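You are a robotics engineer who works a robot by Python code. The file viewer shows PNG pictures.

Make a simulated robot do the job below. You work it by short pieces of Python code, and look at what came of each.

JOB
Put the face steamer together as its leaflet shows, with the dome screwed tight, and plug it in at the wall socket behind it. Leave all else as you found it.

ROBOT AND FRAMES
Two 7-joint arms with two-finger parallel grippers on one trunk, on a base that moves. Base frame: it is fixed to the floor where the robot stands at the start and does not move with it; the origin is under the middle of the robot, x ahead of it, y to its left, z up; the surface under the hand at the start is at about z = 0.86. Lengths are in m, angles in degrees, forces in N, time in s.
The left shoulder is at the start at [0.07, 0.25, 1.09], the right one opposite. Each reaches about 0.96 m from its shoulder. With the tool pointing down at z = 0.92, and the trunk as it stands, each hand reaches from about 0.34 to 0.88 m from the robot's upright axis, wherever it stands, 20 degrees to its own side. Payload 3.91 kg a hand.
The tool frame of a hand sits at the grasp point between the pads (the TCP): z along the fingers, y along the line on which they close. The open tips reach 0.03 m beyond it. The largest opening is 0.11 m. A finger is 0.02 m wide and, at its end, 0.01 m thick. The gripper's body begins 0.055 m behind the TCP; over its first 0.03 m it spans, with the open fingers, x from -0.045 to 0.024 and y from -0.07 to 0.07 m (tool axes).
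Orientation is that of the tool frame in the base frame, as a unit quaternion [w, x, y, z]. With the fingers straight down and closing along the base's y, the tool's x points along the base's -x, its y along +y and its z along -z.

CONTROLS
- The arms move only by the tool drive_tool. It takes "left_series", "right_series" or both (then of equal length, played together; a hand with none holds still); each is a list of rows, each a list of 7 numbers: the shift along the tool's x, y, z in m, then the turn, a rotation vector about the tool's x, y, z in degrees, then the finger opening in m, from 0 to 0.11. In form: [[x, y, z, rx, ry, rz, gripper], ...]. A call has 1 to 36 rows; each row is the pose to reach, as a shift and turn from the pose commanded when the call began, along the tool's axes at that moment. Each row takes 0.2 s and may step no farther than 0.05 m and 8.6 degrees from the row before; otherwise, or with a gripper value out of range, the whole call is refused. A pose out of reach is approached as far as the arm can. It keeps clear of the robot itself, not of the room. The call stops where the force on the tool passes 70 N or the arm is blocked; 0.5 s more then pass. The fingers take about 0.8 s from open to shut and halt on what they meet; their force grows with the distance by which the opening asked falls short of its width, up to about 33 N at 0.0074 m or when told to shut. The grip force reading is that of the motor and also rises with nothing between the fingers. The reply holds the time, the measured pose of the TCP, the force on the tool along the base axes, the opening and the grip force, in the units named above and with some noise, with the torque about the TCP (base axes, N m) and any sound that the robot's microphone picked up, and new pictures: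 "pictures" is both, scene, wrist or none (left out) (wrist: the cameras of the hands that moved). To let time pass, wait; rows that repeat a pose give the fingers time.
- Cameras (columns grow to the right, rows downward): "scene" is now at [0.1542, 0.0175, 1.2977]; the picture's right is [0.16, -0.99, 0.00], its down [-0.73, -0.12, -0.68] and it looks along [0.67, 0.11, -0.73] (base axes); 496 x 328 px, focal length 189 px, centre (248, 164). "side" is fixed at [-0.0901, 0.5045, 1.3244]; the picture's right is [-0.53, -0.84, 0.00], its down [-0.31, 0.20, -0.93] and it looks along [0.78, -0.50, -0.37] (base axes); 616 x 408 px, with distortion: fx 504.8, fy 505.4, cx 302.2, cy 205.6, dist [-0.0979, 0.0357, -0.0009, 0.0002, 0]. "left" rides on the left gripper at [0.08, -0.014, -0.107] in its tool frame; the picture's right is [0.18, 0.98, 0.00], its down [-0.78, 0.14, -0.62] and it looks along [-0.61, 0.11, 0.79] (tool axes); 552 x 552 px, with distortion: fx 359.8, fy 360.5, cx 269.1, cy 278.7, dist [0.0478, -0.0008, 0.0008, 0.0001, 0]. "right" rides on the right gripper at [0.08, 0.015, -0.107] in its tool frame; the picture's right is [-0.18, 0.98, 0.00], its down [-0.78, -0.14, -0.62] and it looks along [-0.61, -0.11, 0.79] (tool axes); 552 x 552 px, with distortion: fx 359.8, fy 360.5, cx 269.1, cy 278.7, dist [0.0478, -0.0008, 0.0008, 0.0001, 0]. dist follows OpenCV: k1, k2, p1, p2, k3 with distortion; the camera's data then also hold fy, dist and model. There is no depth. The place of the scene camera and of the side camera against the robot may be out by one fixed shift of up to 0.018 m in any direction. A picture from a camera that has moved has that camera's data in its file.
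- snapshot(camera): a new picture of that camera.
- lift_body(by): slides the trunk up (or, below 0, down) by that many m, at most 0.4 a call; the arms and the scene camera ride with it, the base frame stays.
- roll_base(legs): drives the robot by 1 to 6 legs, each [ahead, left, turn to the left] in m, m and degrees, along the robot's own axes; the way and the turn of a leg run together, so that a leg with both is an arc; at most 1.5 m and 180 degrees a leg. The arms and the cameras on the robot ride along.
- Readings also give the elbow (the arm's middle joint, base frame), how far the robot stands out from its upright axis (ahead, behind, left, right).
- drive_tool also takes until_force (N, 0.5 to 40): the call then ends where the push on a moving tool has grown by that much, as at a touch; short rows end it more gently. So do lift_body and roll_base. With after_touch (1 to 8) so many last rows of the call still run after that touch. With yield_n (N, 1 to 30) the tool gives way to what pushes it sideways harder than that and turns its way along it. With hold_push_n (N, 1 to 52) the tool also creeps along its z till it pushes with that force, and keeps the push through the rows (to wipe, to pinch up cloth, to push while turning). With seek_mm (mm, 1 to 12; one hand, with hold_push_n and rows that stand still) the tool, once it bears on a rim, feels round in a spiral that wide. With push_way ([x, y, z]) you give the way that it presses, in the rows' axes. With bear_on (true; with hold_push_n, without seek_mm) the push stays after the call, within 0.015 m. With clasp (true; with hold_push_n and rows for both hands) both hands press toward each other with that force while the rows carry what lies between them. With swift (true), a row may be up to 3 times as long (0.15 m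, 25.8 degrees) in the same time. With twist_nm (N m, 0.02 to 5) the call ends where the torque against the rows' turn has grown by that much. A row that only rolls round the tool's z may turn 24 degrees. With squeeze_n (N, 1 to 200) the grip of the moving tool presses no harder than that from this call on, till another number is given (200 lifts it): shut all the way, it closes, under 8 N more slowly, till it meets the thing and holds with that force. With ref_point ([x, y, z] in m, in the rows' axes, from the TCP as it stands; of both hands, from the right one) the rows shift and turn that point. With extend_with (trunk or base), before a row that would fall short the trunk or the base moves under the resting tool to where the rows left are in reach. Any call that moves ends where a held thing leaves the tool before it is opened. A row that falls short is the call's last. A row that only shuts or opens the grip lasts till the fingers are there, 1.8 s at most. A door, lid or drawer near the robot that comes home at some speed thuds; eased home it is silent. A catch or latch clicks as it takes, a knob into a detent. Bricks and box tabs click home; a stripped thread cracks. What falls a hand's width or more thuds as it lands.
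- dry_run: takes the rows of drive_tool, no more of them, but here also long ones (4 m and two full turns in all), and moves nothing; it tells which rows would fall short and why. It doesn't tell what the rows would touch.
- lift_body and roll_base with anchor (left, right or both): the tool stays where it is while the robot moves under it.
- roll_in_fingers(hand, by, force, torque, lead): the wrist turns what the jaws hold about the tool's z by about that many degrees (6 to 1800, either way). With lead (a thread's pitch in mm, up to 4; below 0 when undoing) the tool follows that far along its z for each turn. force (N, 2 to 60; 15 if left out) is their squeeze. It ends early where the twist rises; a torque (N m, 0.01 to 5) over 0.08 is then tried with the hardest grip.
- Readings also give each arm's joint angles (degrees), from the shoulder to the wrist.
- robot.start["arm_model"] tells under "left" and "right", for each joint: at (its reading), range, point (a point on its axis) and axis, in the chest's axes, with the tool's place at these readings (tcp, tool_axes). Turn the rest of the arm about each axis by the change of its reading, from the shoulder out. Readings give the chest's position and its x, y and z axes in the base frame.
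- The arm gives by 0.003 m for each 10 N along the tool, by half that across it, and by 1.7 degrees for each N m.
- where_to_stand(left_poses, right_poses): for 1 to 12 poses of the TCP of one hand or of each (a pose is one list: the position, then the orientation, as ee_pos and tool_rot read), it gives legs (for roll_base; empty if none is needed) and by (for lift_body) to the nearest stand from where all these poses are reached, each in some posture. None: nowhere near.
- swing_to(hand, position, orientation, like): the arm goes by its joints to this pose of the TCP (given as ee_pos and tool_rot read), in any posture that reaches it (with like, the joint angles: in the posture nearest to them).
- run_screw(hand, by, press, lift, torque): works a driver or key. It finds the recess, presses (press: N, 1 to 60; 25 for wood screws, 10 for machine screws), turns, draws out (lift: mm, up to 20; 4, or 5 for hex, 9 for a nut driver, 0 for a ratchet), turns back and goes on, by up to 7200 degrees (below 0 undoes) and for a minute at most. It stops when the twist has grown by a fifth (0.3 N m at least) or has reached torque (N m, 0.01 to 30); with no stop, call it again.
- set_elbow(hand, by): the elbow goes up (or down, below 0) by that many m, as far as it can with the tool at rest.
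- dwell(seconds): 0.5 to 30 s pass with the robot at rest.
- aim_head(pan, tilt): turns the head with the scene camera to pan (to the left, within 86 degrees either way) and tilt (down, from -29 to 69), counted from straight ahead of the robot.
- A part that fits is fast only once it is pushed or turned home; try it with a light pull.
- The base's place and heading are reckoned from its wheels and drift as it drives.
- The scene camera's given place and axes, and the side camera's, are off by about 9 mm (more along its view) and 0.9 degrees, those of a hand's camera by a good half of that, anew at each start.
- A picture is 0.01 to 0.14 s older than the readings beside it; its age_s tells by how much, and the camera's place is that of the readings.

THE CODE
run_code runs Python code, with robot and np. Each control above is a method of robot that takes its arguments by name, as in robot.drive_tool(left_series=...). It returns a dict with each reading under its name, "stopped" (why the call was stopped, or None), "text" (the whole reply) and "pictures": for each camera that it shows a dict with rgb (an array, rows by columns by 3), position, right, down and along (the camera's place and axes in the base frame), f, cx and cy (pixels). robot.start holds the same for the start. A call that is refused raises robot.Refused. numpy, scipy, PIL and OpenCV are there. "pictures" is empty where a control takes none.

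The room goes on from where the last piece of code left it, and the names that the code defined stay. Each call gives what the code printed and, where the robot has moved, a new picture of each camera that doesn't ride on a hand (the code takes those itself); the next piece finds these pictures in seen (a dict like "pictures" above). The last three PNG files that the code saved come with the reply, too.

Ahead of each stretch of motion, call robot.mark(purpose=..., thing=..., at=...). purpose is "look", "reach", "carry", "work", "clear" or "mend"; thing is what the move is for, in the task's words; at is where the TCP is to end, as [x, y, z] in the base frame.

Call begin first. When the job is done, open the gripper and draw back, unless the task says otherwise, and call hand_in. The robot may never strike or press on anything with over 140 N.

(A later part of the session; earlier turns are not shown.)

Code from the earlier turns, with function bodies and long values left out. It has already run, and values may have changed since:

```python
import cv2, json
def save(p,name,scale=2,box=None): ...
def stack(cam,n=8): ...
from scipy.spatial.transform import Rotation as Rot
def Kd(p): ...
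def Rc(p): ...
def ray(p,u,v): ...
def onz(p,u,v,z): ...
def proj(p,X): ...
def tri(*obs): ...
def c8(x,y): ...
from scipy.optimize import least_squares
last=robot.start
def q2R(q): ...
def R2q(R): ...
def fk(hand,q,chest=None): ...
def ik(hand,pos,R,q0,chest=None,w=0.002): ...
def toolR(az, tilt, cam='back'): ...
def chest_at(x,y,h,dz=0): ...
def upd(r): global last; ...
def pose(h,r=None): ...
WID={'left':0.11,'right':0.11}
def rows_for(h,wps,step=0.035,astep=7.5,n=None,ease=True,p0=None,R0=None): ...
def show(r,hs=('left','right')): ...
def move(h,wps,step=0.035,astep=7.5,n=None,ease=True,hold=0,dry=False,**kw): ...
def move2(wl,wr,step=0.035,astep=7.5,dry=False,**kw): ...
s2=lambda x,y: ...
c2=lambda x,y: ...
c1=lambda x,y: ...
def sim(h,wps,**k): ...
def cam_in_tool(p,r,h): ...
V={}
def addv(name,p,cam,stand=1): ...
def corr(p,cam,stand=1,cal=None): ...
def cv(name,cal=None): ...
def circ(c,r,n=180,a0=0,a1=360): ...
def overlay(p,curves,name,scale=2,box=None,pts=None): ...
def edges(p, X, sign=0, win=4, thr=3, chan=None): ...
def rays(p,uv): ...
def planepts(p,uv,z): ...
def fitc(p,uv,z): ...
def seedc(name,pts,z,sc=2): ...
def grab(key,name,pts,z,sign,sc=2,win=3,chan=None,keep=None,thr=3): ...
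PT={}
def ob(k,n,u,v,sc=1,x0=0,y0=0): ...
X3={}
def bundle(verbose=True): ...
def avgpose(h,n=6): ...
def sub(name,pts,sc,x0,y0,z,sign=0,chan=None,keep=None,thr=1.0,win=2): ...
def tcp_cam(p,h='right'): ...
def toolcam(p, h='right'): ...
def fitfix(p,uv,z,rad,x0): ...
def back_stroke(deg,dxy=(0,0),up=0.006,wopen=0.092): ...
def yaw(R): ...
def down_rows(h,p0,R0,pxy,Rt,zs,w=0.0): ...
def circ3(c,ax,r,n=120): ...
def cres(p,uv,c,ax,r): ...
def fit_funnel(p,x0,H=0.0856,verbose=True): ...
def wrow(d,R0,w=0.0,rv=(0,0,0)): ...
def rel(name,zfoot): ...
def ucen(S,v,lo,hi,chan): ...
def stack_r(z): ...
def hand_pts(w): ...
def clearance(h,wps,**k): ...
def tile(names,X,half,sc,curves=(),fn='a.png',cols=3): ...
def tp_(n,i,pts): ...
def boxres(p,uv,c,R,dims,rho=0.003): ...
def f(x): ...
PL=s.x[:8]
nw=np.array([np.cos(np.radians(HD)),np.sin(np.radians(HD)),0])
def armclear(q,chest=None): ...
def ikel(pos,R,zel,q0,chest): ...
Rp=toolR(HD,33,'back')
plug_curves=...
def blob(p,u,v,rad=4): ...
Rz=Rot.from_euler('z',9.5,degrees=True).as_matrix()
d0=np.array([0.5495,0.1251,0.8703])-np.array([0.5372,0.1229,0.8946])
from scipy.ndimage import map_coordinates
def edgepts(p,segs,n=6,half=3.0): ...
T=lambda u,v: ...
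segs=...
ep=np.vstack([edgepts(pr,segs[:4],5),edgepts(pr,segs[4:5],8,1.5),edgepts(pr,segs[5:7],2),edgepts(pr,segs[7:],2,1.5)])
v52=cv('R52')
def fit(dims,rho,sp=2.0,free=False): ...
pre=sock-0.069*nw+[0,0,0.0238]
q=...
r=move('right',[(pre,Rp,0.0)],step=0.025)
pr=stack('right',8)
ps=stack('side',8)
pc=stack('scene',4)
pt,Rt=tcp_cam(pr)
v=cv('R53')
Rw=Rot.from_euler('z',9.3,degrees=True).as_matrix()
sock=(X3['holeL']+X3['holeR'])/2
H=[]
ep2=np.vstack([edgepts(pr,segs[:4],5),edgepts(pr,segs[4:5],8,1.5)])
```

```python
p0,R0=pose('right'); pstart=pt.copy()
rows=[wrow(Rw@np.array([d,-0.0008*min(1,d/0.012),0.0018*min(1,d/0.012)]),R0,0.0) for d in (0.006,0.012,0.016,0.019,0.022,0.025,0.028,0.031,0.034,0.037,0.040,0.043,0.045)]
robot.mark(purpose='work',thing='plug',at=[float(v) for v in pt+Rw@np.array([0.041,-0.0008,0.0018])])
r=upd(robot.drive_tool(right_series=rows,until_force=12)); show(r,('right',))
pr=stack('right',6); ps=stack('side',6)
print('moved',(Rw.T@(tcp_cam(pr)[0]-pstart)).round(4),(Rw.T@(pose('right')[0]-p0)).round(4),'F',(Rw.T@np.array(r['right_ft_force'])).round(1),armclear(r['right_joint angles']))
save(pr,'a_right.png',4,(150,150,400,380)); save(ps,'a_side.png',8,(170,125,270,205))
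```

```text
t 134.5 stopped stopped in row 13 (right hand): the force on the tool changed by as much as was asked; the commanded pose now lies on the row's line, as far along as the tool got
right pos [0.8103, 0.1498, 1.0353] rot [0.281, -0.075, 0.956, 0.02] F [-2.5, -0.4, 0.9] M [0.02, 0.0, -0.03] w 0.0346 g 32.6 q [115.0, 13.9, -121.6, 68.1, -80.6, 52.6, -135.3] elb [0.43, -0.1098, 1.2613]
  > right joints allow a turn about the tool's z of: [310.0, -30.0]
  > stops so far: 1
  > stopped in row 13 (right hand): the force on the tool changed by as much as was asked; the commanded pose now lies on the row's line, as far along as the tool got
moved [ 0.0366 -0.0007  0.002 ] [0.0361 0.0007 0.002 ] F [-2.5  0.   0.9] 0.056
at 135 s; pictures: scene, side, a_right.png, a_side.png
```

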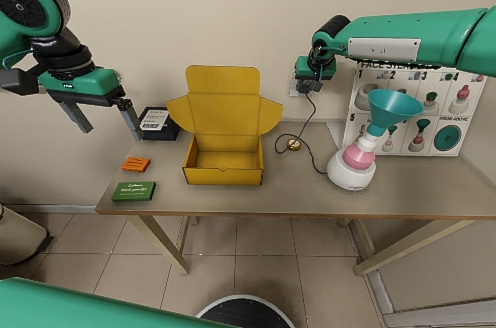

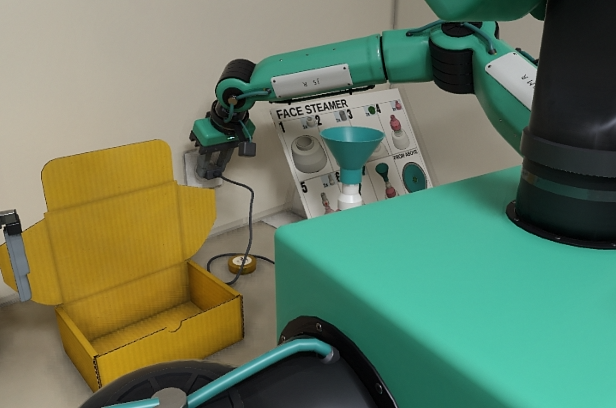

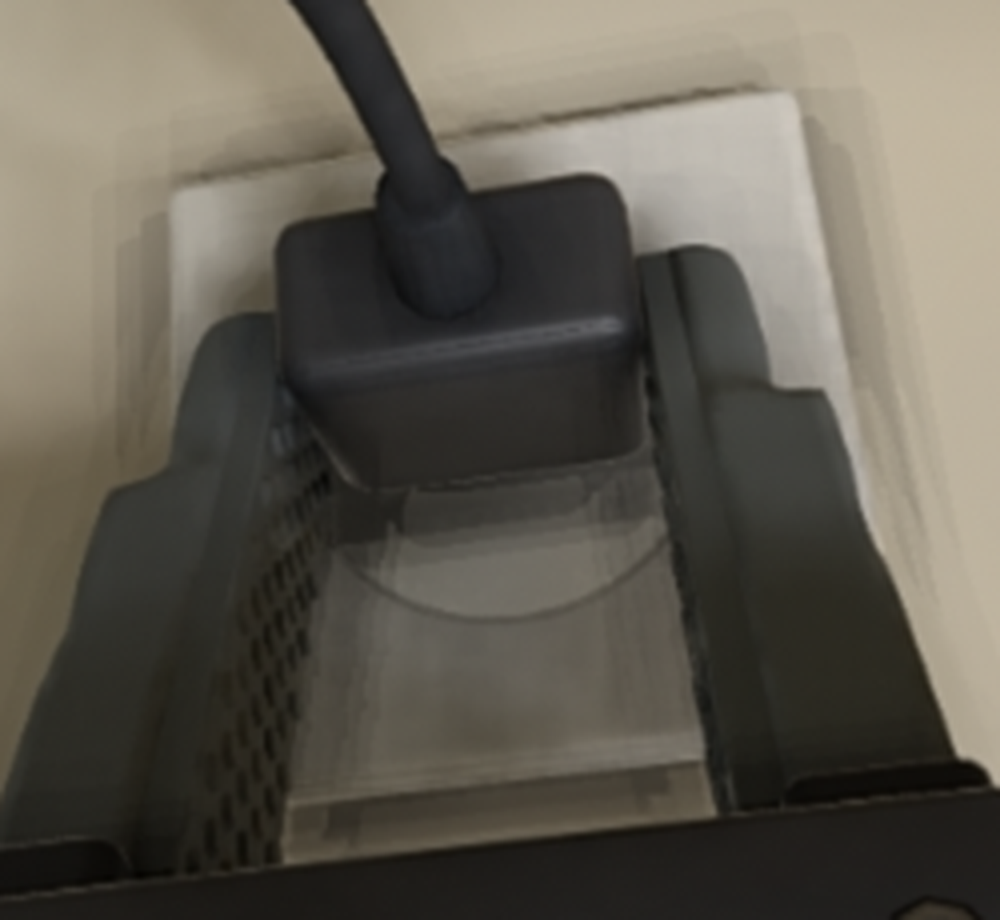

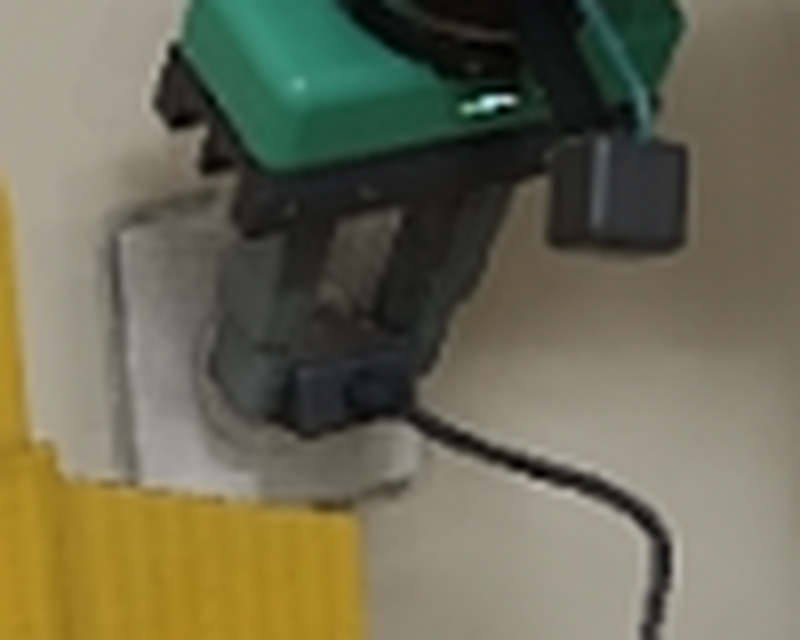

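```python
p0,R0=pose('right')
rows=[wrow(nw*d,R0,0.0) for d in (0.003,0.005,0.007,0.009,0.0105,0.012,0.0135)]
robot.mark(purpose='work',thing='plug',at=[float(v) for v in p0+0.0045*nw])
r=upd(robot.drive_tool(right_series=rows,until_force=24)); show(r,('right',))
pr=stack('right',6); ps=stack('side',6)
print('moved',(Rw.T@(tcp_cam(pr)[0]-pstart)).round(4),(Rw.T@(pose('right')[0]-p0)).round(4),'F',(Rw.T@np.array(r['right_ft_force'])).round(1),armclear(r['right_joint angles']))
save(pr,'a_right.png',4,(150,150,400,380)); save(ps,'a_side.png',8,(170,125,270,205))
ep3=np.vstack([edgepts(pr,segs[:4],5),edgepts(pr,segs[4:5],8,2.5)]); print((ep3-ep[:len(ep3)]).round(1).T)
```

```text
t 136.2 stopped None
right pos [0.8162, 0.1503, 1.0367] rot [0.273, -0.076, 0.959, 0.019] F [-24.6, -5.3, -2.9] M [-0.06, 0.41, 0.02] w 0.0346 g 32.6 q [113.8, 12.8, -120.7, 64.8, -79.2, 54.0, -137.9] elb [0.4301, -0.0997, 1.2566]
  > right joints allow a turn about the tool's z of: [320.0, -30.0]
  > heard: snap
  > stops so far: 1
moved [ 0.0425 -0.0002  0.0034] [ 0.0059 -0.0005  0.0014] F [-25.1  -1.3  -2.9] 0.058
[[-0.   0.   0.   0.  -0.  -0.   0.  -0.  -0.   0.  -0.1 -0.1 -0.   0.
   0.1 -0.1 -0.1 -0.2 -0.1 -0.1 -0.   0.1 -0.2 -0.2 -0.1 -0.   0.  -0. ]
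 [-0.1  0.   0.1  0.  -0.  -0.   0.  -0.  -0.1  0.   0.   0.   0.   0.
   0.   0.   0.   0.   0.   0.  -0.3  0.4 -1.3 -1.2 -0.5 -0.3  0.1 -0. ]]
at 136 s; pictures: scene, side, a_right.png, a_side.png
```

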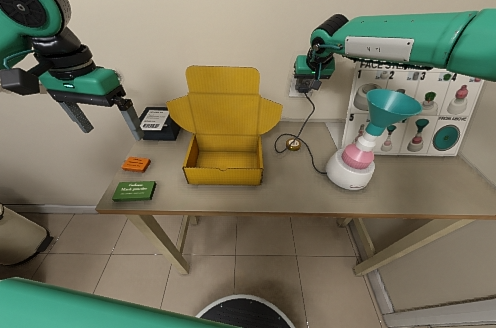

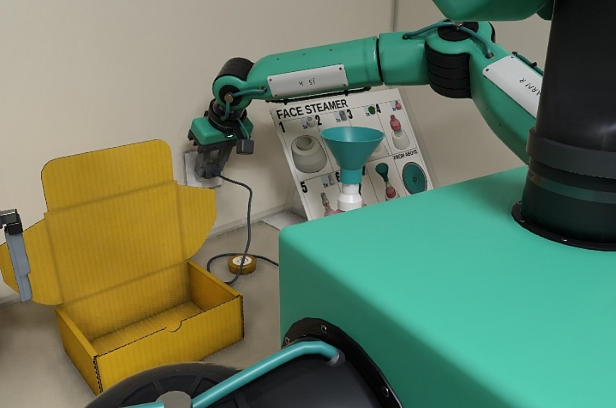

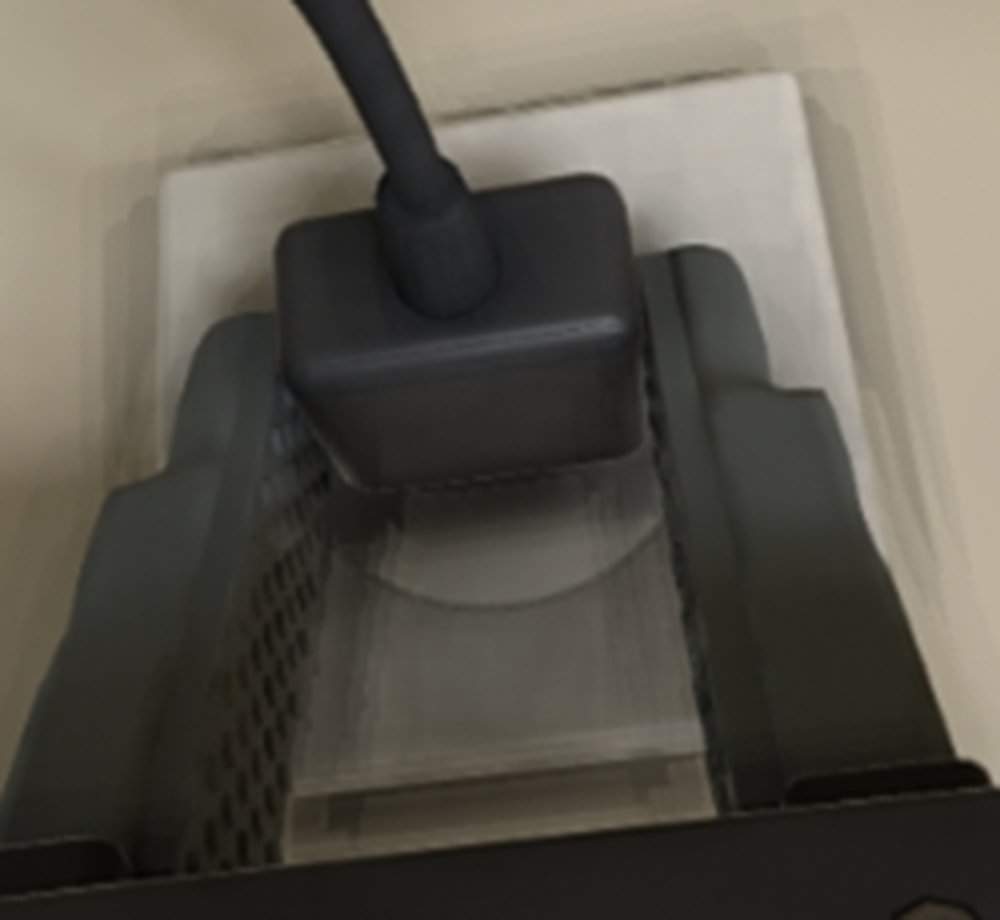

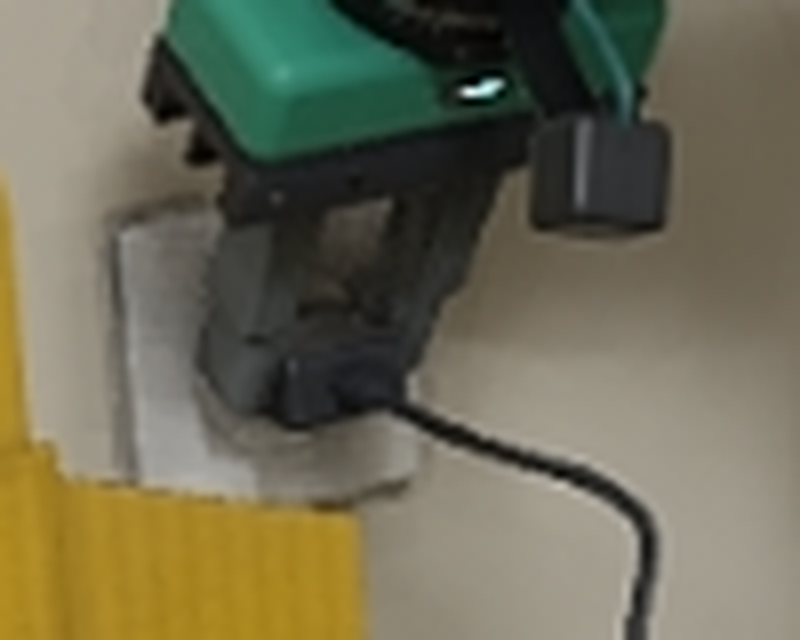

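```python
p0,R0=pose('right')
zt=R0[:,2]
b=-0.006*nw
ds=[(b*0.6,0.0),(b,0.0),(b,0.06),(b-0.003*nw,0.06),(b-0.003*nw-0.012*zt,0.06),(b-0.003*nw-0.035*zt,0.06),(b-0.006*nw-0.065*zt,0.06),(b-0.015*nw-0.095*zt,0.06),(b-0.03*nw-0.122*zt,0.06),(b-0.05*nw-0.145*zt,0.06),(b-0.068*nw-0.16*zt,0.06),(b-0.078*nw-0.167*zt,0.06)]
rows=[wrow(d,R0,w) for d,w in ds]
q=last['right_joint angles']
for d,w in ds[3:]:
    q,e,ea=ik('right',p0+d,R0,q); print((p0+d).round(3),q.round(0),round(e,4),armclear(q),fk('right',q)[2][3].round(3))
print(robot.dry_run(right_series=rows)['text'])
```

```text
[0.807 0.149 1.037] [ 114.   13. -121.   66.  -79.   54. -137.] 0.0 0.055 [ 0.43  -0.102  1.26 ]
[0.801 0.148 1.047] [ 115.   14. -121.   67.  -79.   54. -137.] 0.0 0.063 [ 0.426 -0.107  1.267]
[0.789 0.146 1.066] [ 117.   15. -120.   70.  -79.   56. -136.] 0.0 0.079 [ 0.418 -0.114  1.28 ]
[0.771 0.143 1.092] [ 121.   16. -120.   73.  -78.   57. -135.] 0.0 0.1 [ 0.406 -0.125  1.298]
[0.746 0.14  1.117] [ 124.   19. -119.   78.  -78.   59. -133.] 0.0 0.122 [ 0.39  -0.139  1.317]
[0.717 0.135 1.14 ] [ 128.   21. -119.   83.  -77.   61. -131.] 0.0 0.142 [ 0.372 -0.155  1.334]
[0.685 0.13  1.16 ] [ 131.   23. -119.   88.  -77.   62. -128.] 0.0 0.161 [ 0.353 -0.171  1.35 ]
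[0.66  0.126 1.173] [ 134.   25. -118.   93.  -76.   63. -127.] 0.0 0.173 [ 0.337 -0.183  1.36 ]
[0.646 0.124 1.179] [ 136.   26. -118.   95.  -76.   64. -126.] 0.0 0.18 [ 0.329 -0.189  1.364]
every row is in reach
at 136 s; pictures: scene, side
```

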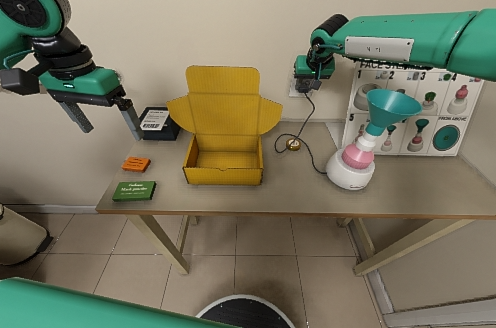

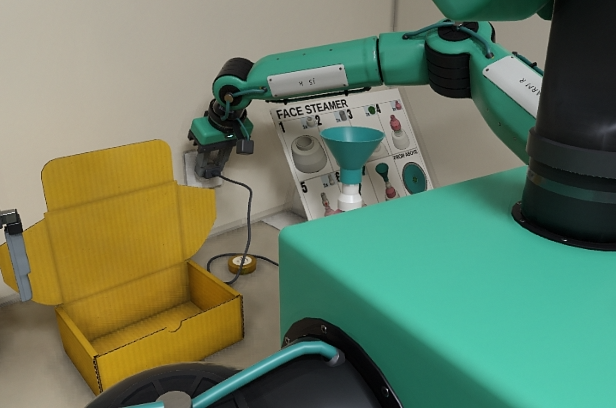

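```python
robot.mark(purpose='clear',thing='plug',at=[0.654,0.125,1.179])
r=upd(robot.drive_tool(right_series=rows)); WID['right']=0.06; show(r,('right',))
print(armclear(r['right_joint angles']))
pr=stack('right',8); ps=stack('side',8); pc=stack('scene',8)
save(pr,'a_right.png',2); save(ps,'a_side.png',4,(160,100,440,300)); save(pc,'a_scene.png',4,(240,40,470,220))
```

```text
t 139.3 stopped None
right pos [0.6513, 0.1243, 1.1741] rot [0.283, -0.076, 0.956, 0.019] F [-0.2, -0.7, -0.4] M [-0.03, -0.02, 0.0] w 0.0598 g 0.0 q [136.2, 26.9, -118.2, 96.4, -77.5, 62.9, -124.3] elb [0.3301, -0.1945, 1.365]
  > right joints allow a turn about the tool's z of: [310.0, -40.0]
  > stops so far: 1
0.175
at 139 s; pictures: scene, side, a_right.png, a_side.png, a_scene.png
```

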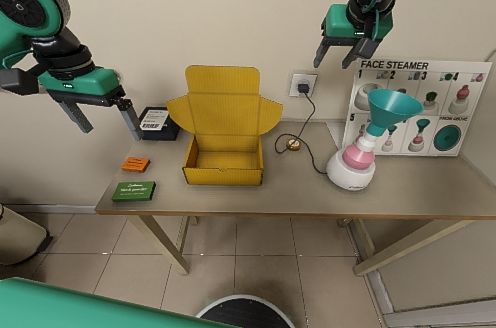

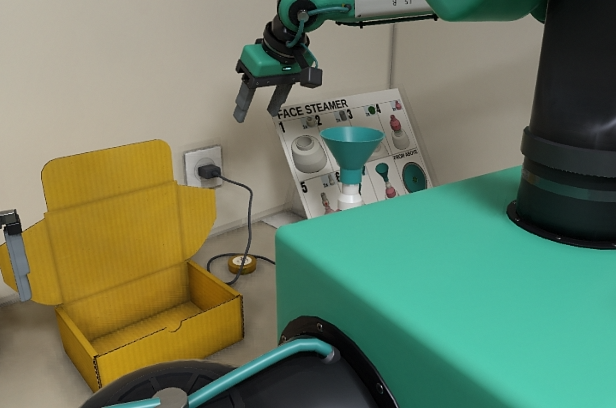

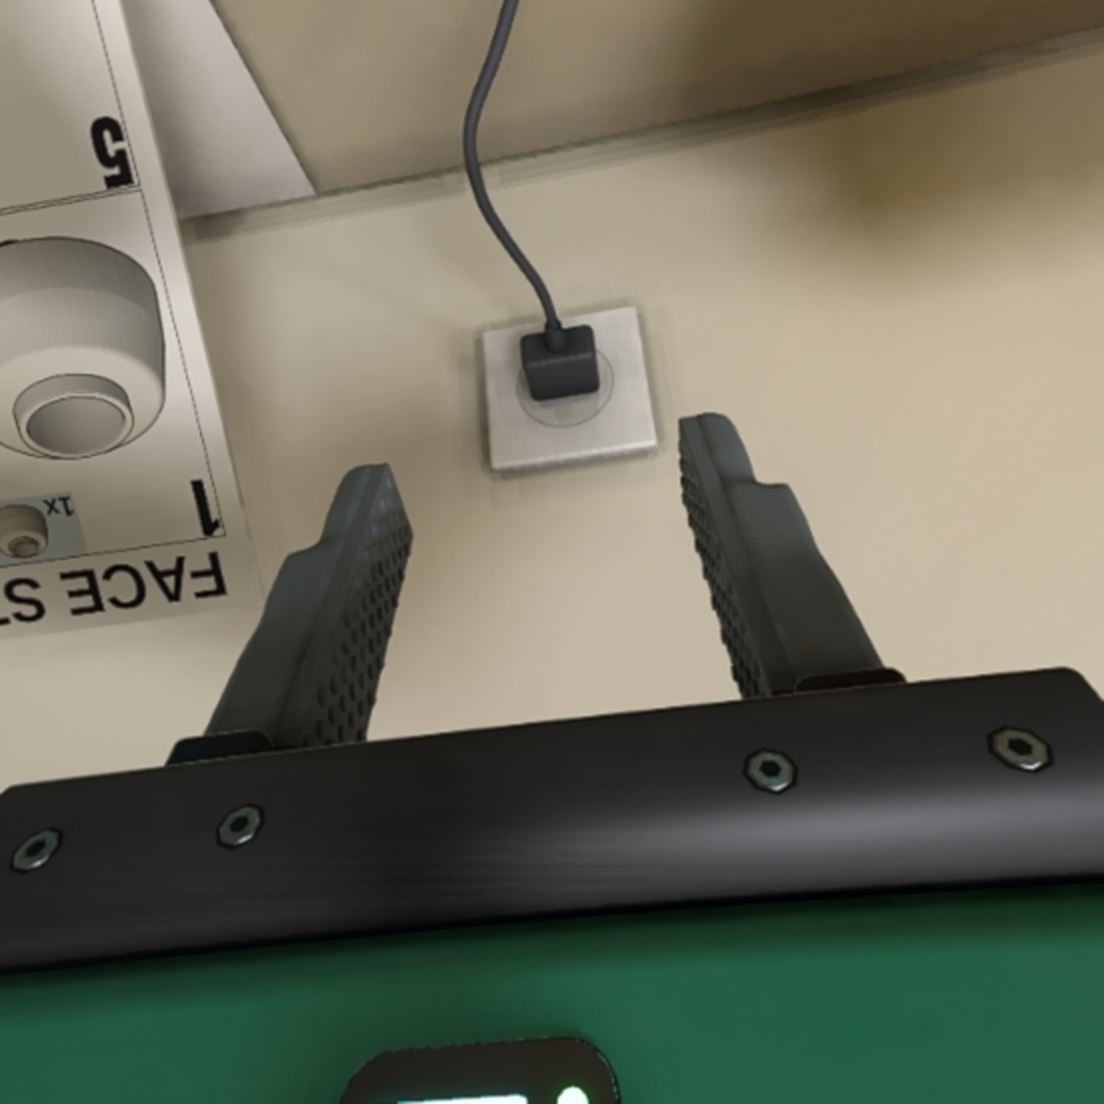

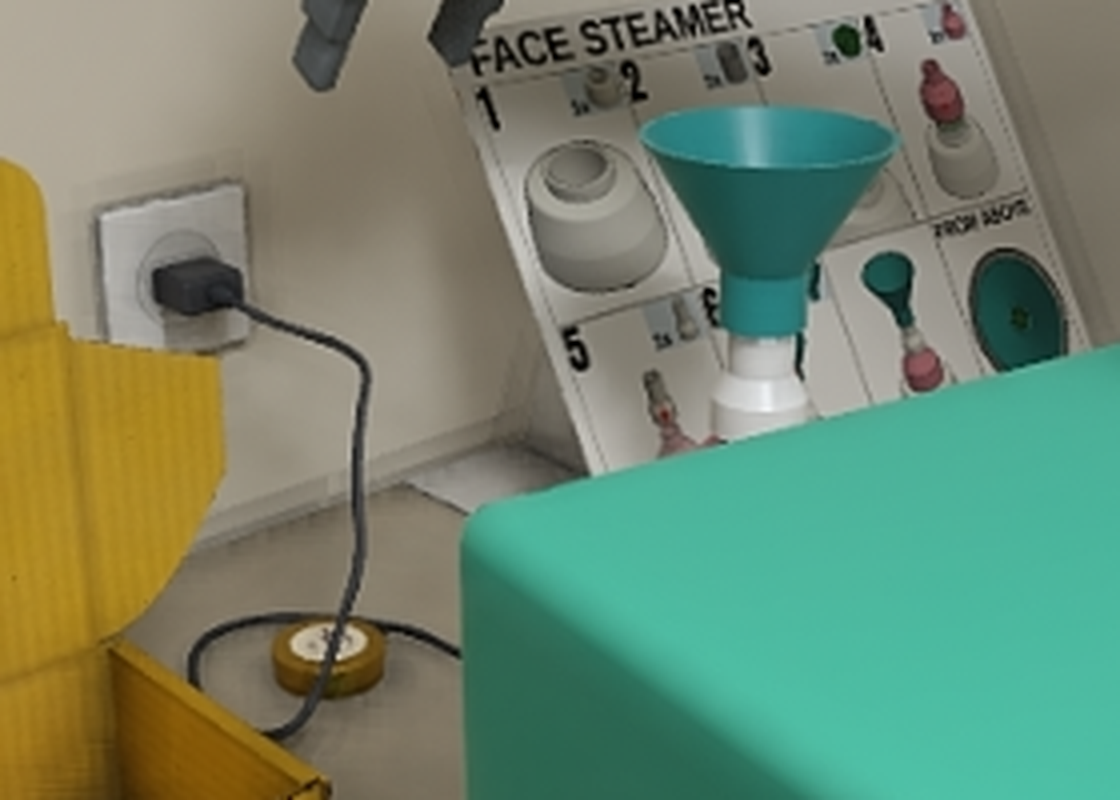

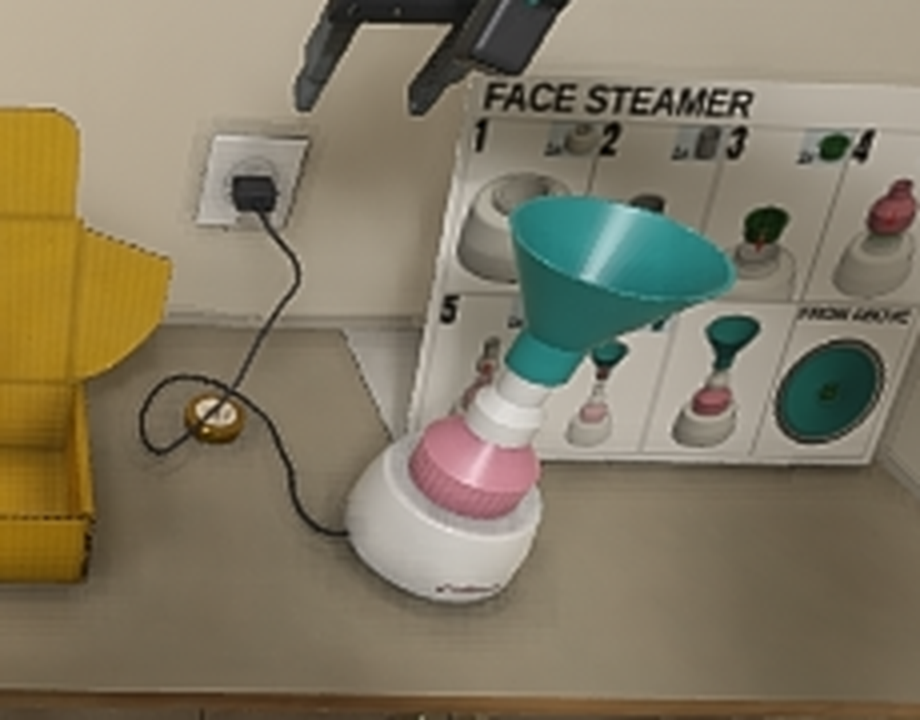

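```python
addv('R54',pr,'right')
sock=(X3['holeL']+X3['holeR'])/2
im=overlay(cv('R54'),plug_curves(sock-nw*PL[4]/2,Rw),None,8,(230,140,340,245)); im.save('o1.png')
a=V['S52']['p']['rgb'].astype(float); b_=ps['rgb'].astype(float)
box=(315,120,390,210)
ca=cv2.cvtColor(a[box[1]:box[3],box[0]:box[2]].astype(np.uint8),cv2.COLOR_RGB2GRAY).astype(np.float32); cb=cv2.cvtColor(b_[box[1]:box[3],box[0]:box[2]].astype(np.uint8),cv2.COLOR_RGB2GRAY).astype(np.float32)
print('funnel shift px',cv2.phaseCorrelate(ca,cb))
save(np.vstack([V['C2']['p']['rgb'][50:220,80:496],pc['rgb'][50:220,80:496]]),'o2.png',3)
save(np.hstack([V['S2']['p']['rgb'][90:400,0:300],ps['rgb'][90:400,0:300]]),'o3.png',2)
```

```text
funnel shift px ((0.572259017175412, 0.14102968333356358), 0.6677385632903488)
at 139 s; pictures: o1.png, o2.png, o3.png
```

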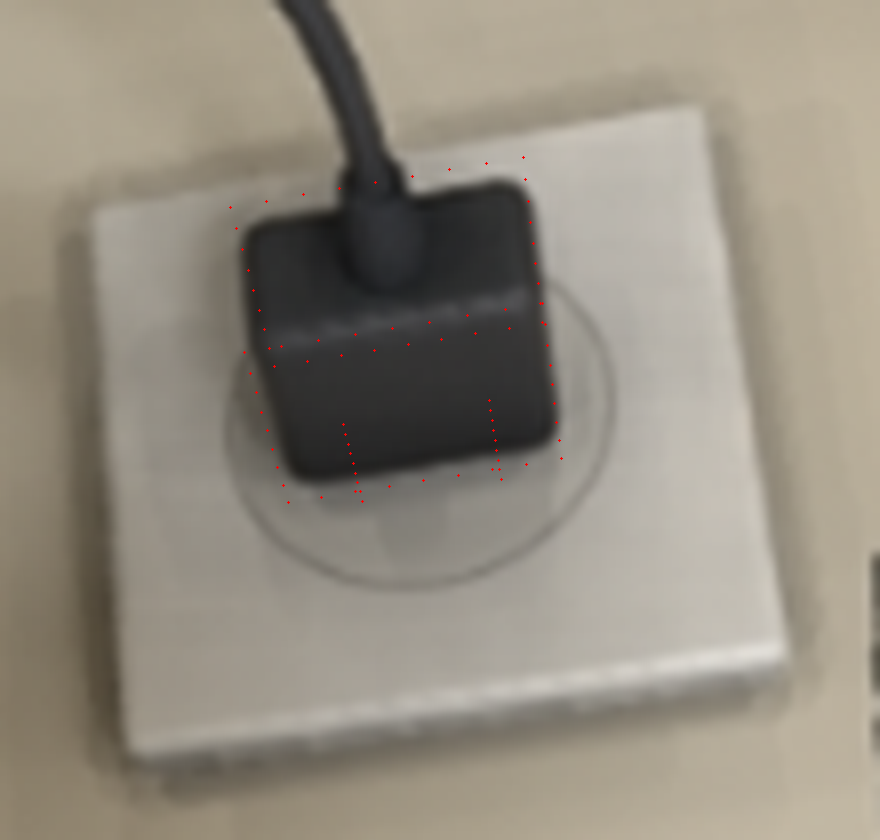

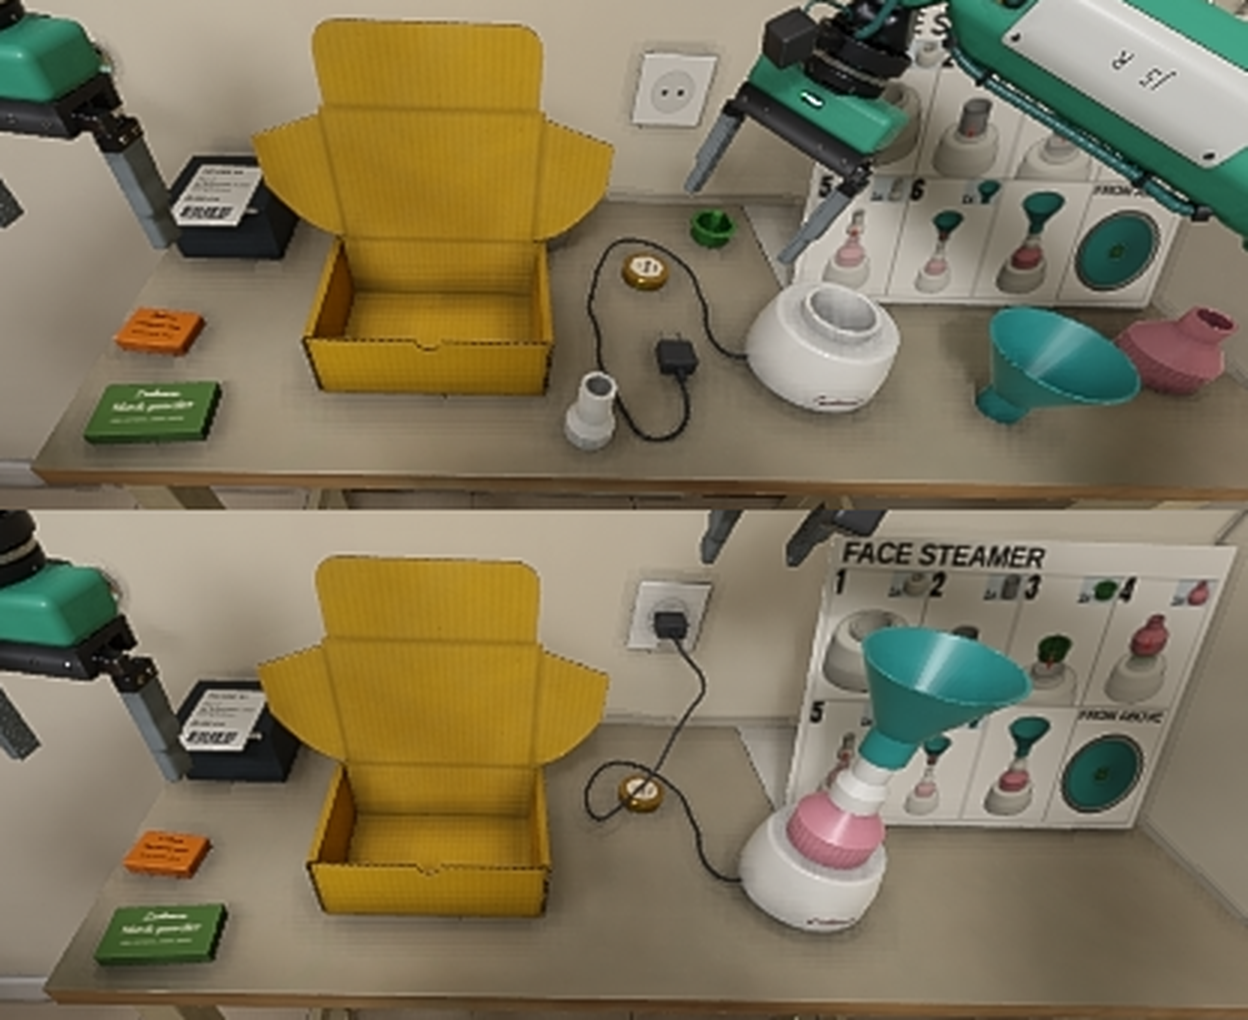

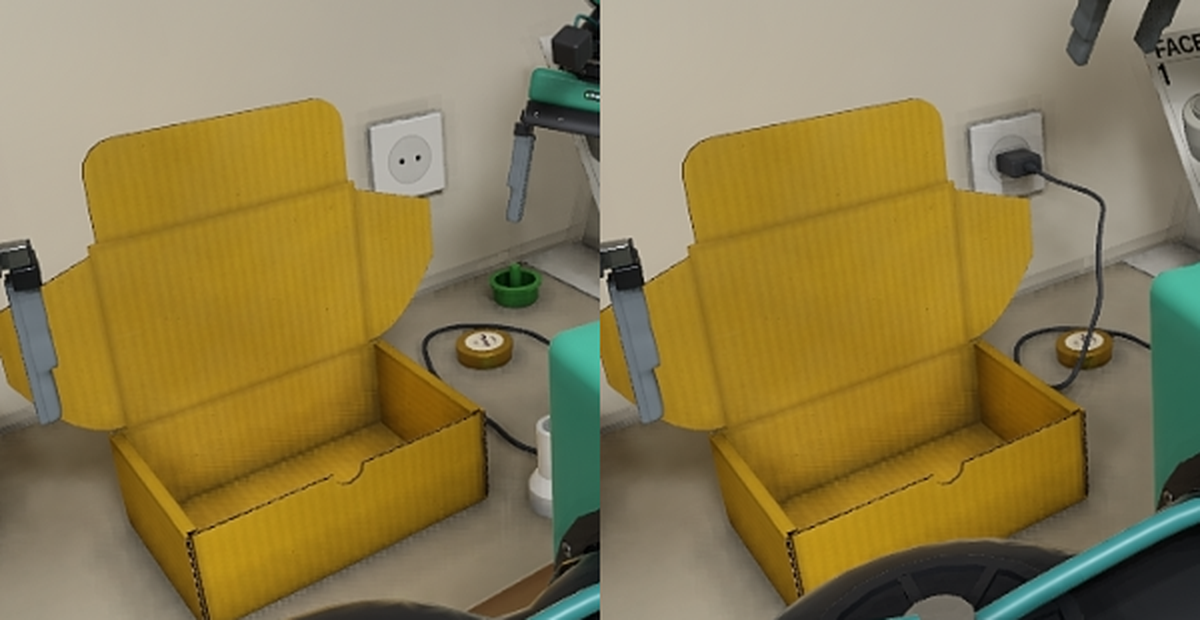

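Request:
hand_in()

```text
Handed in.
```

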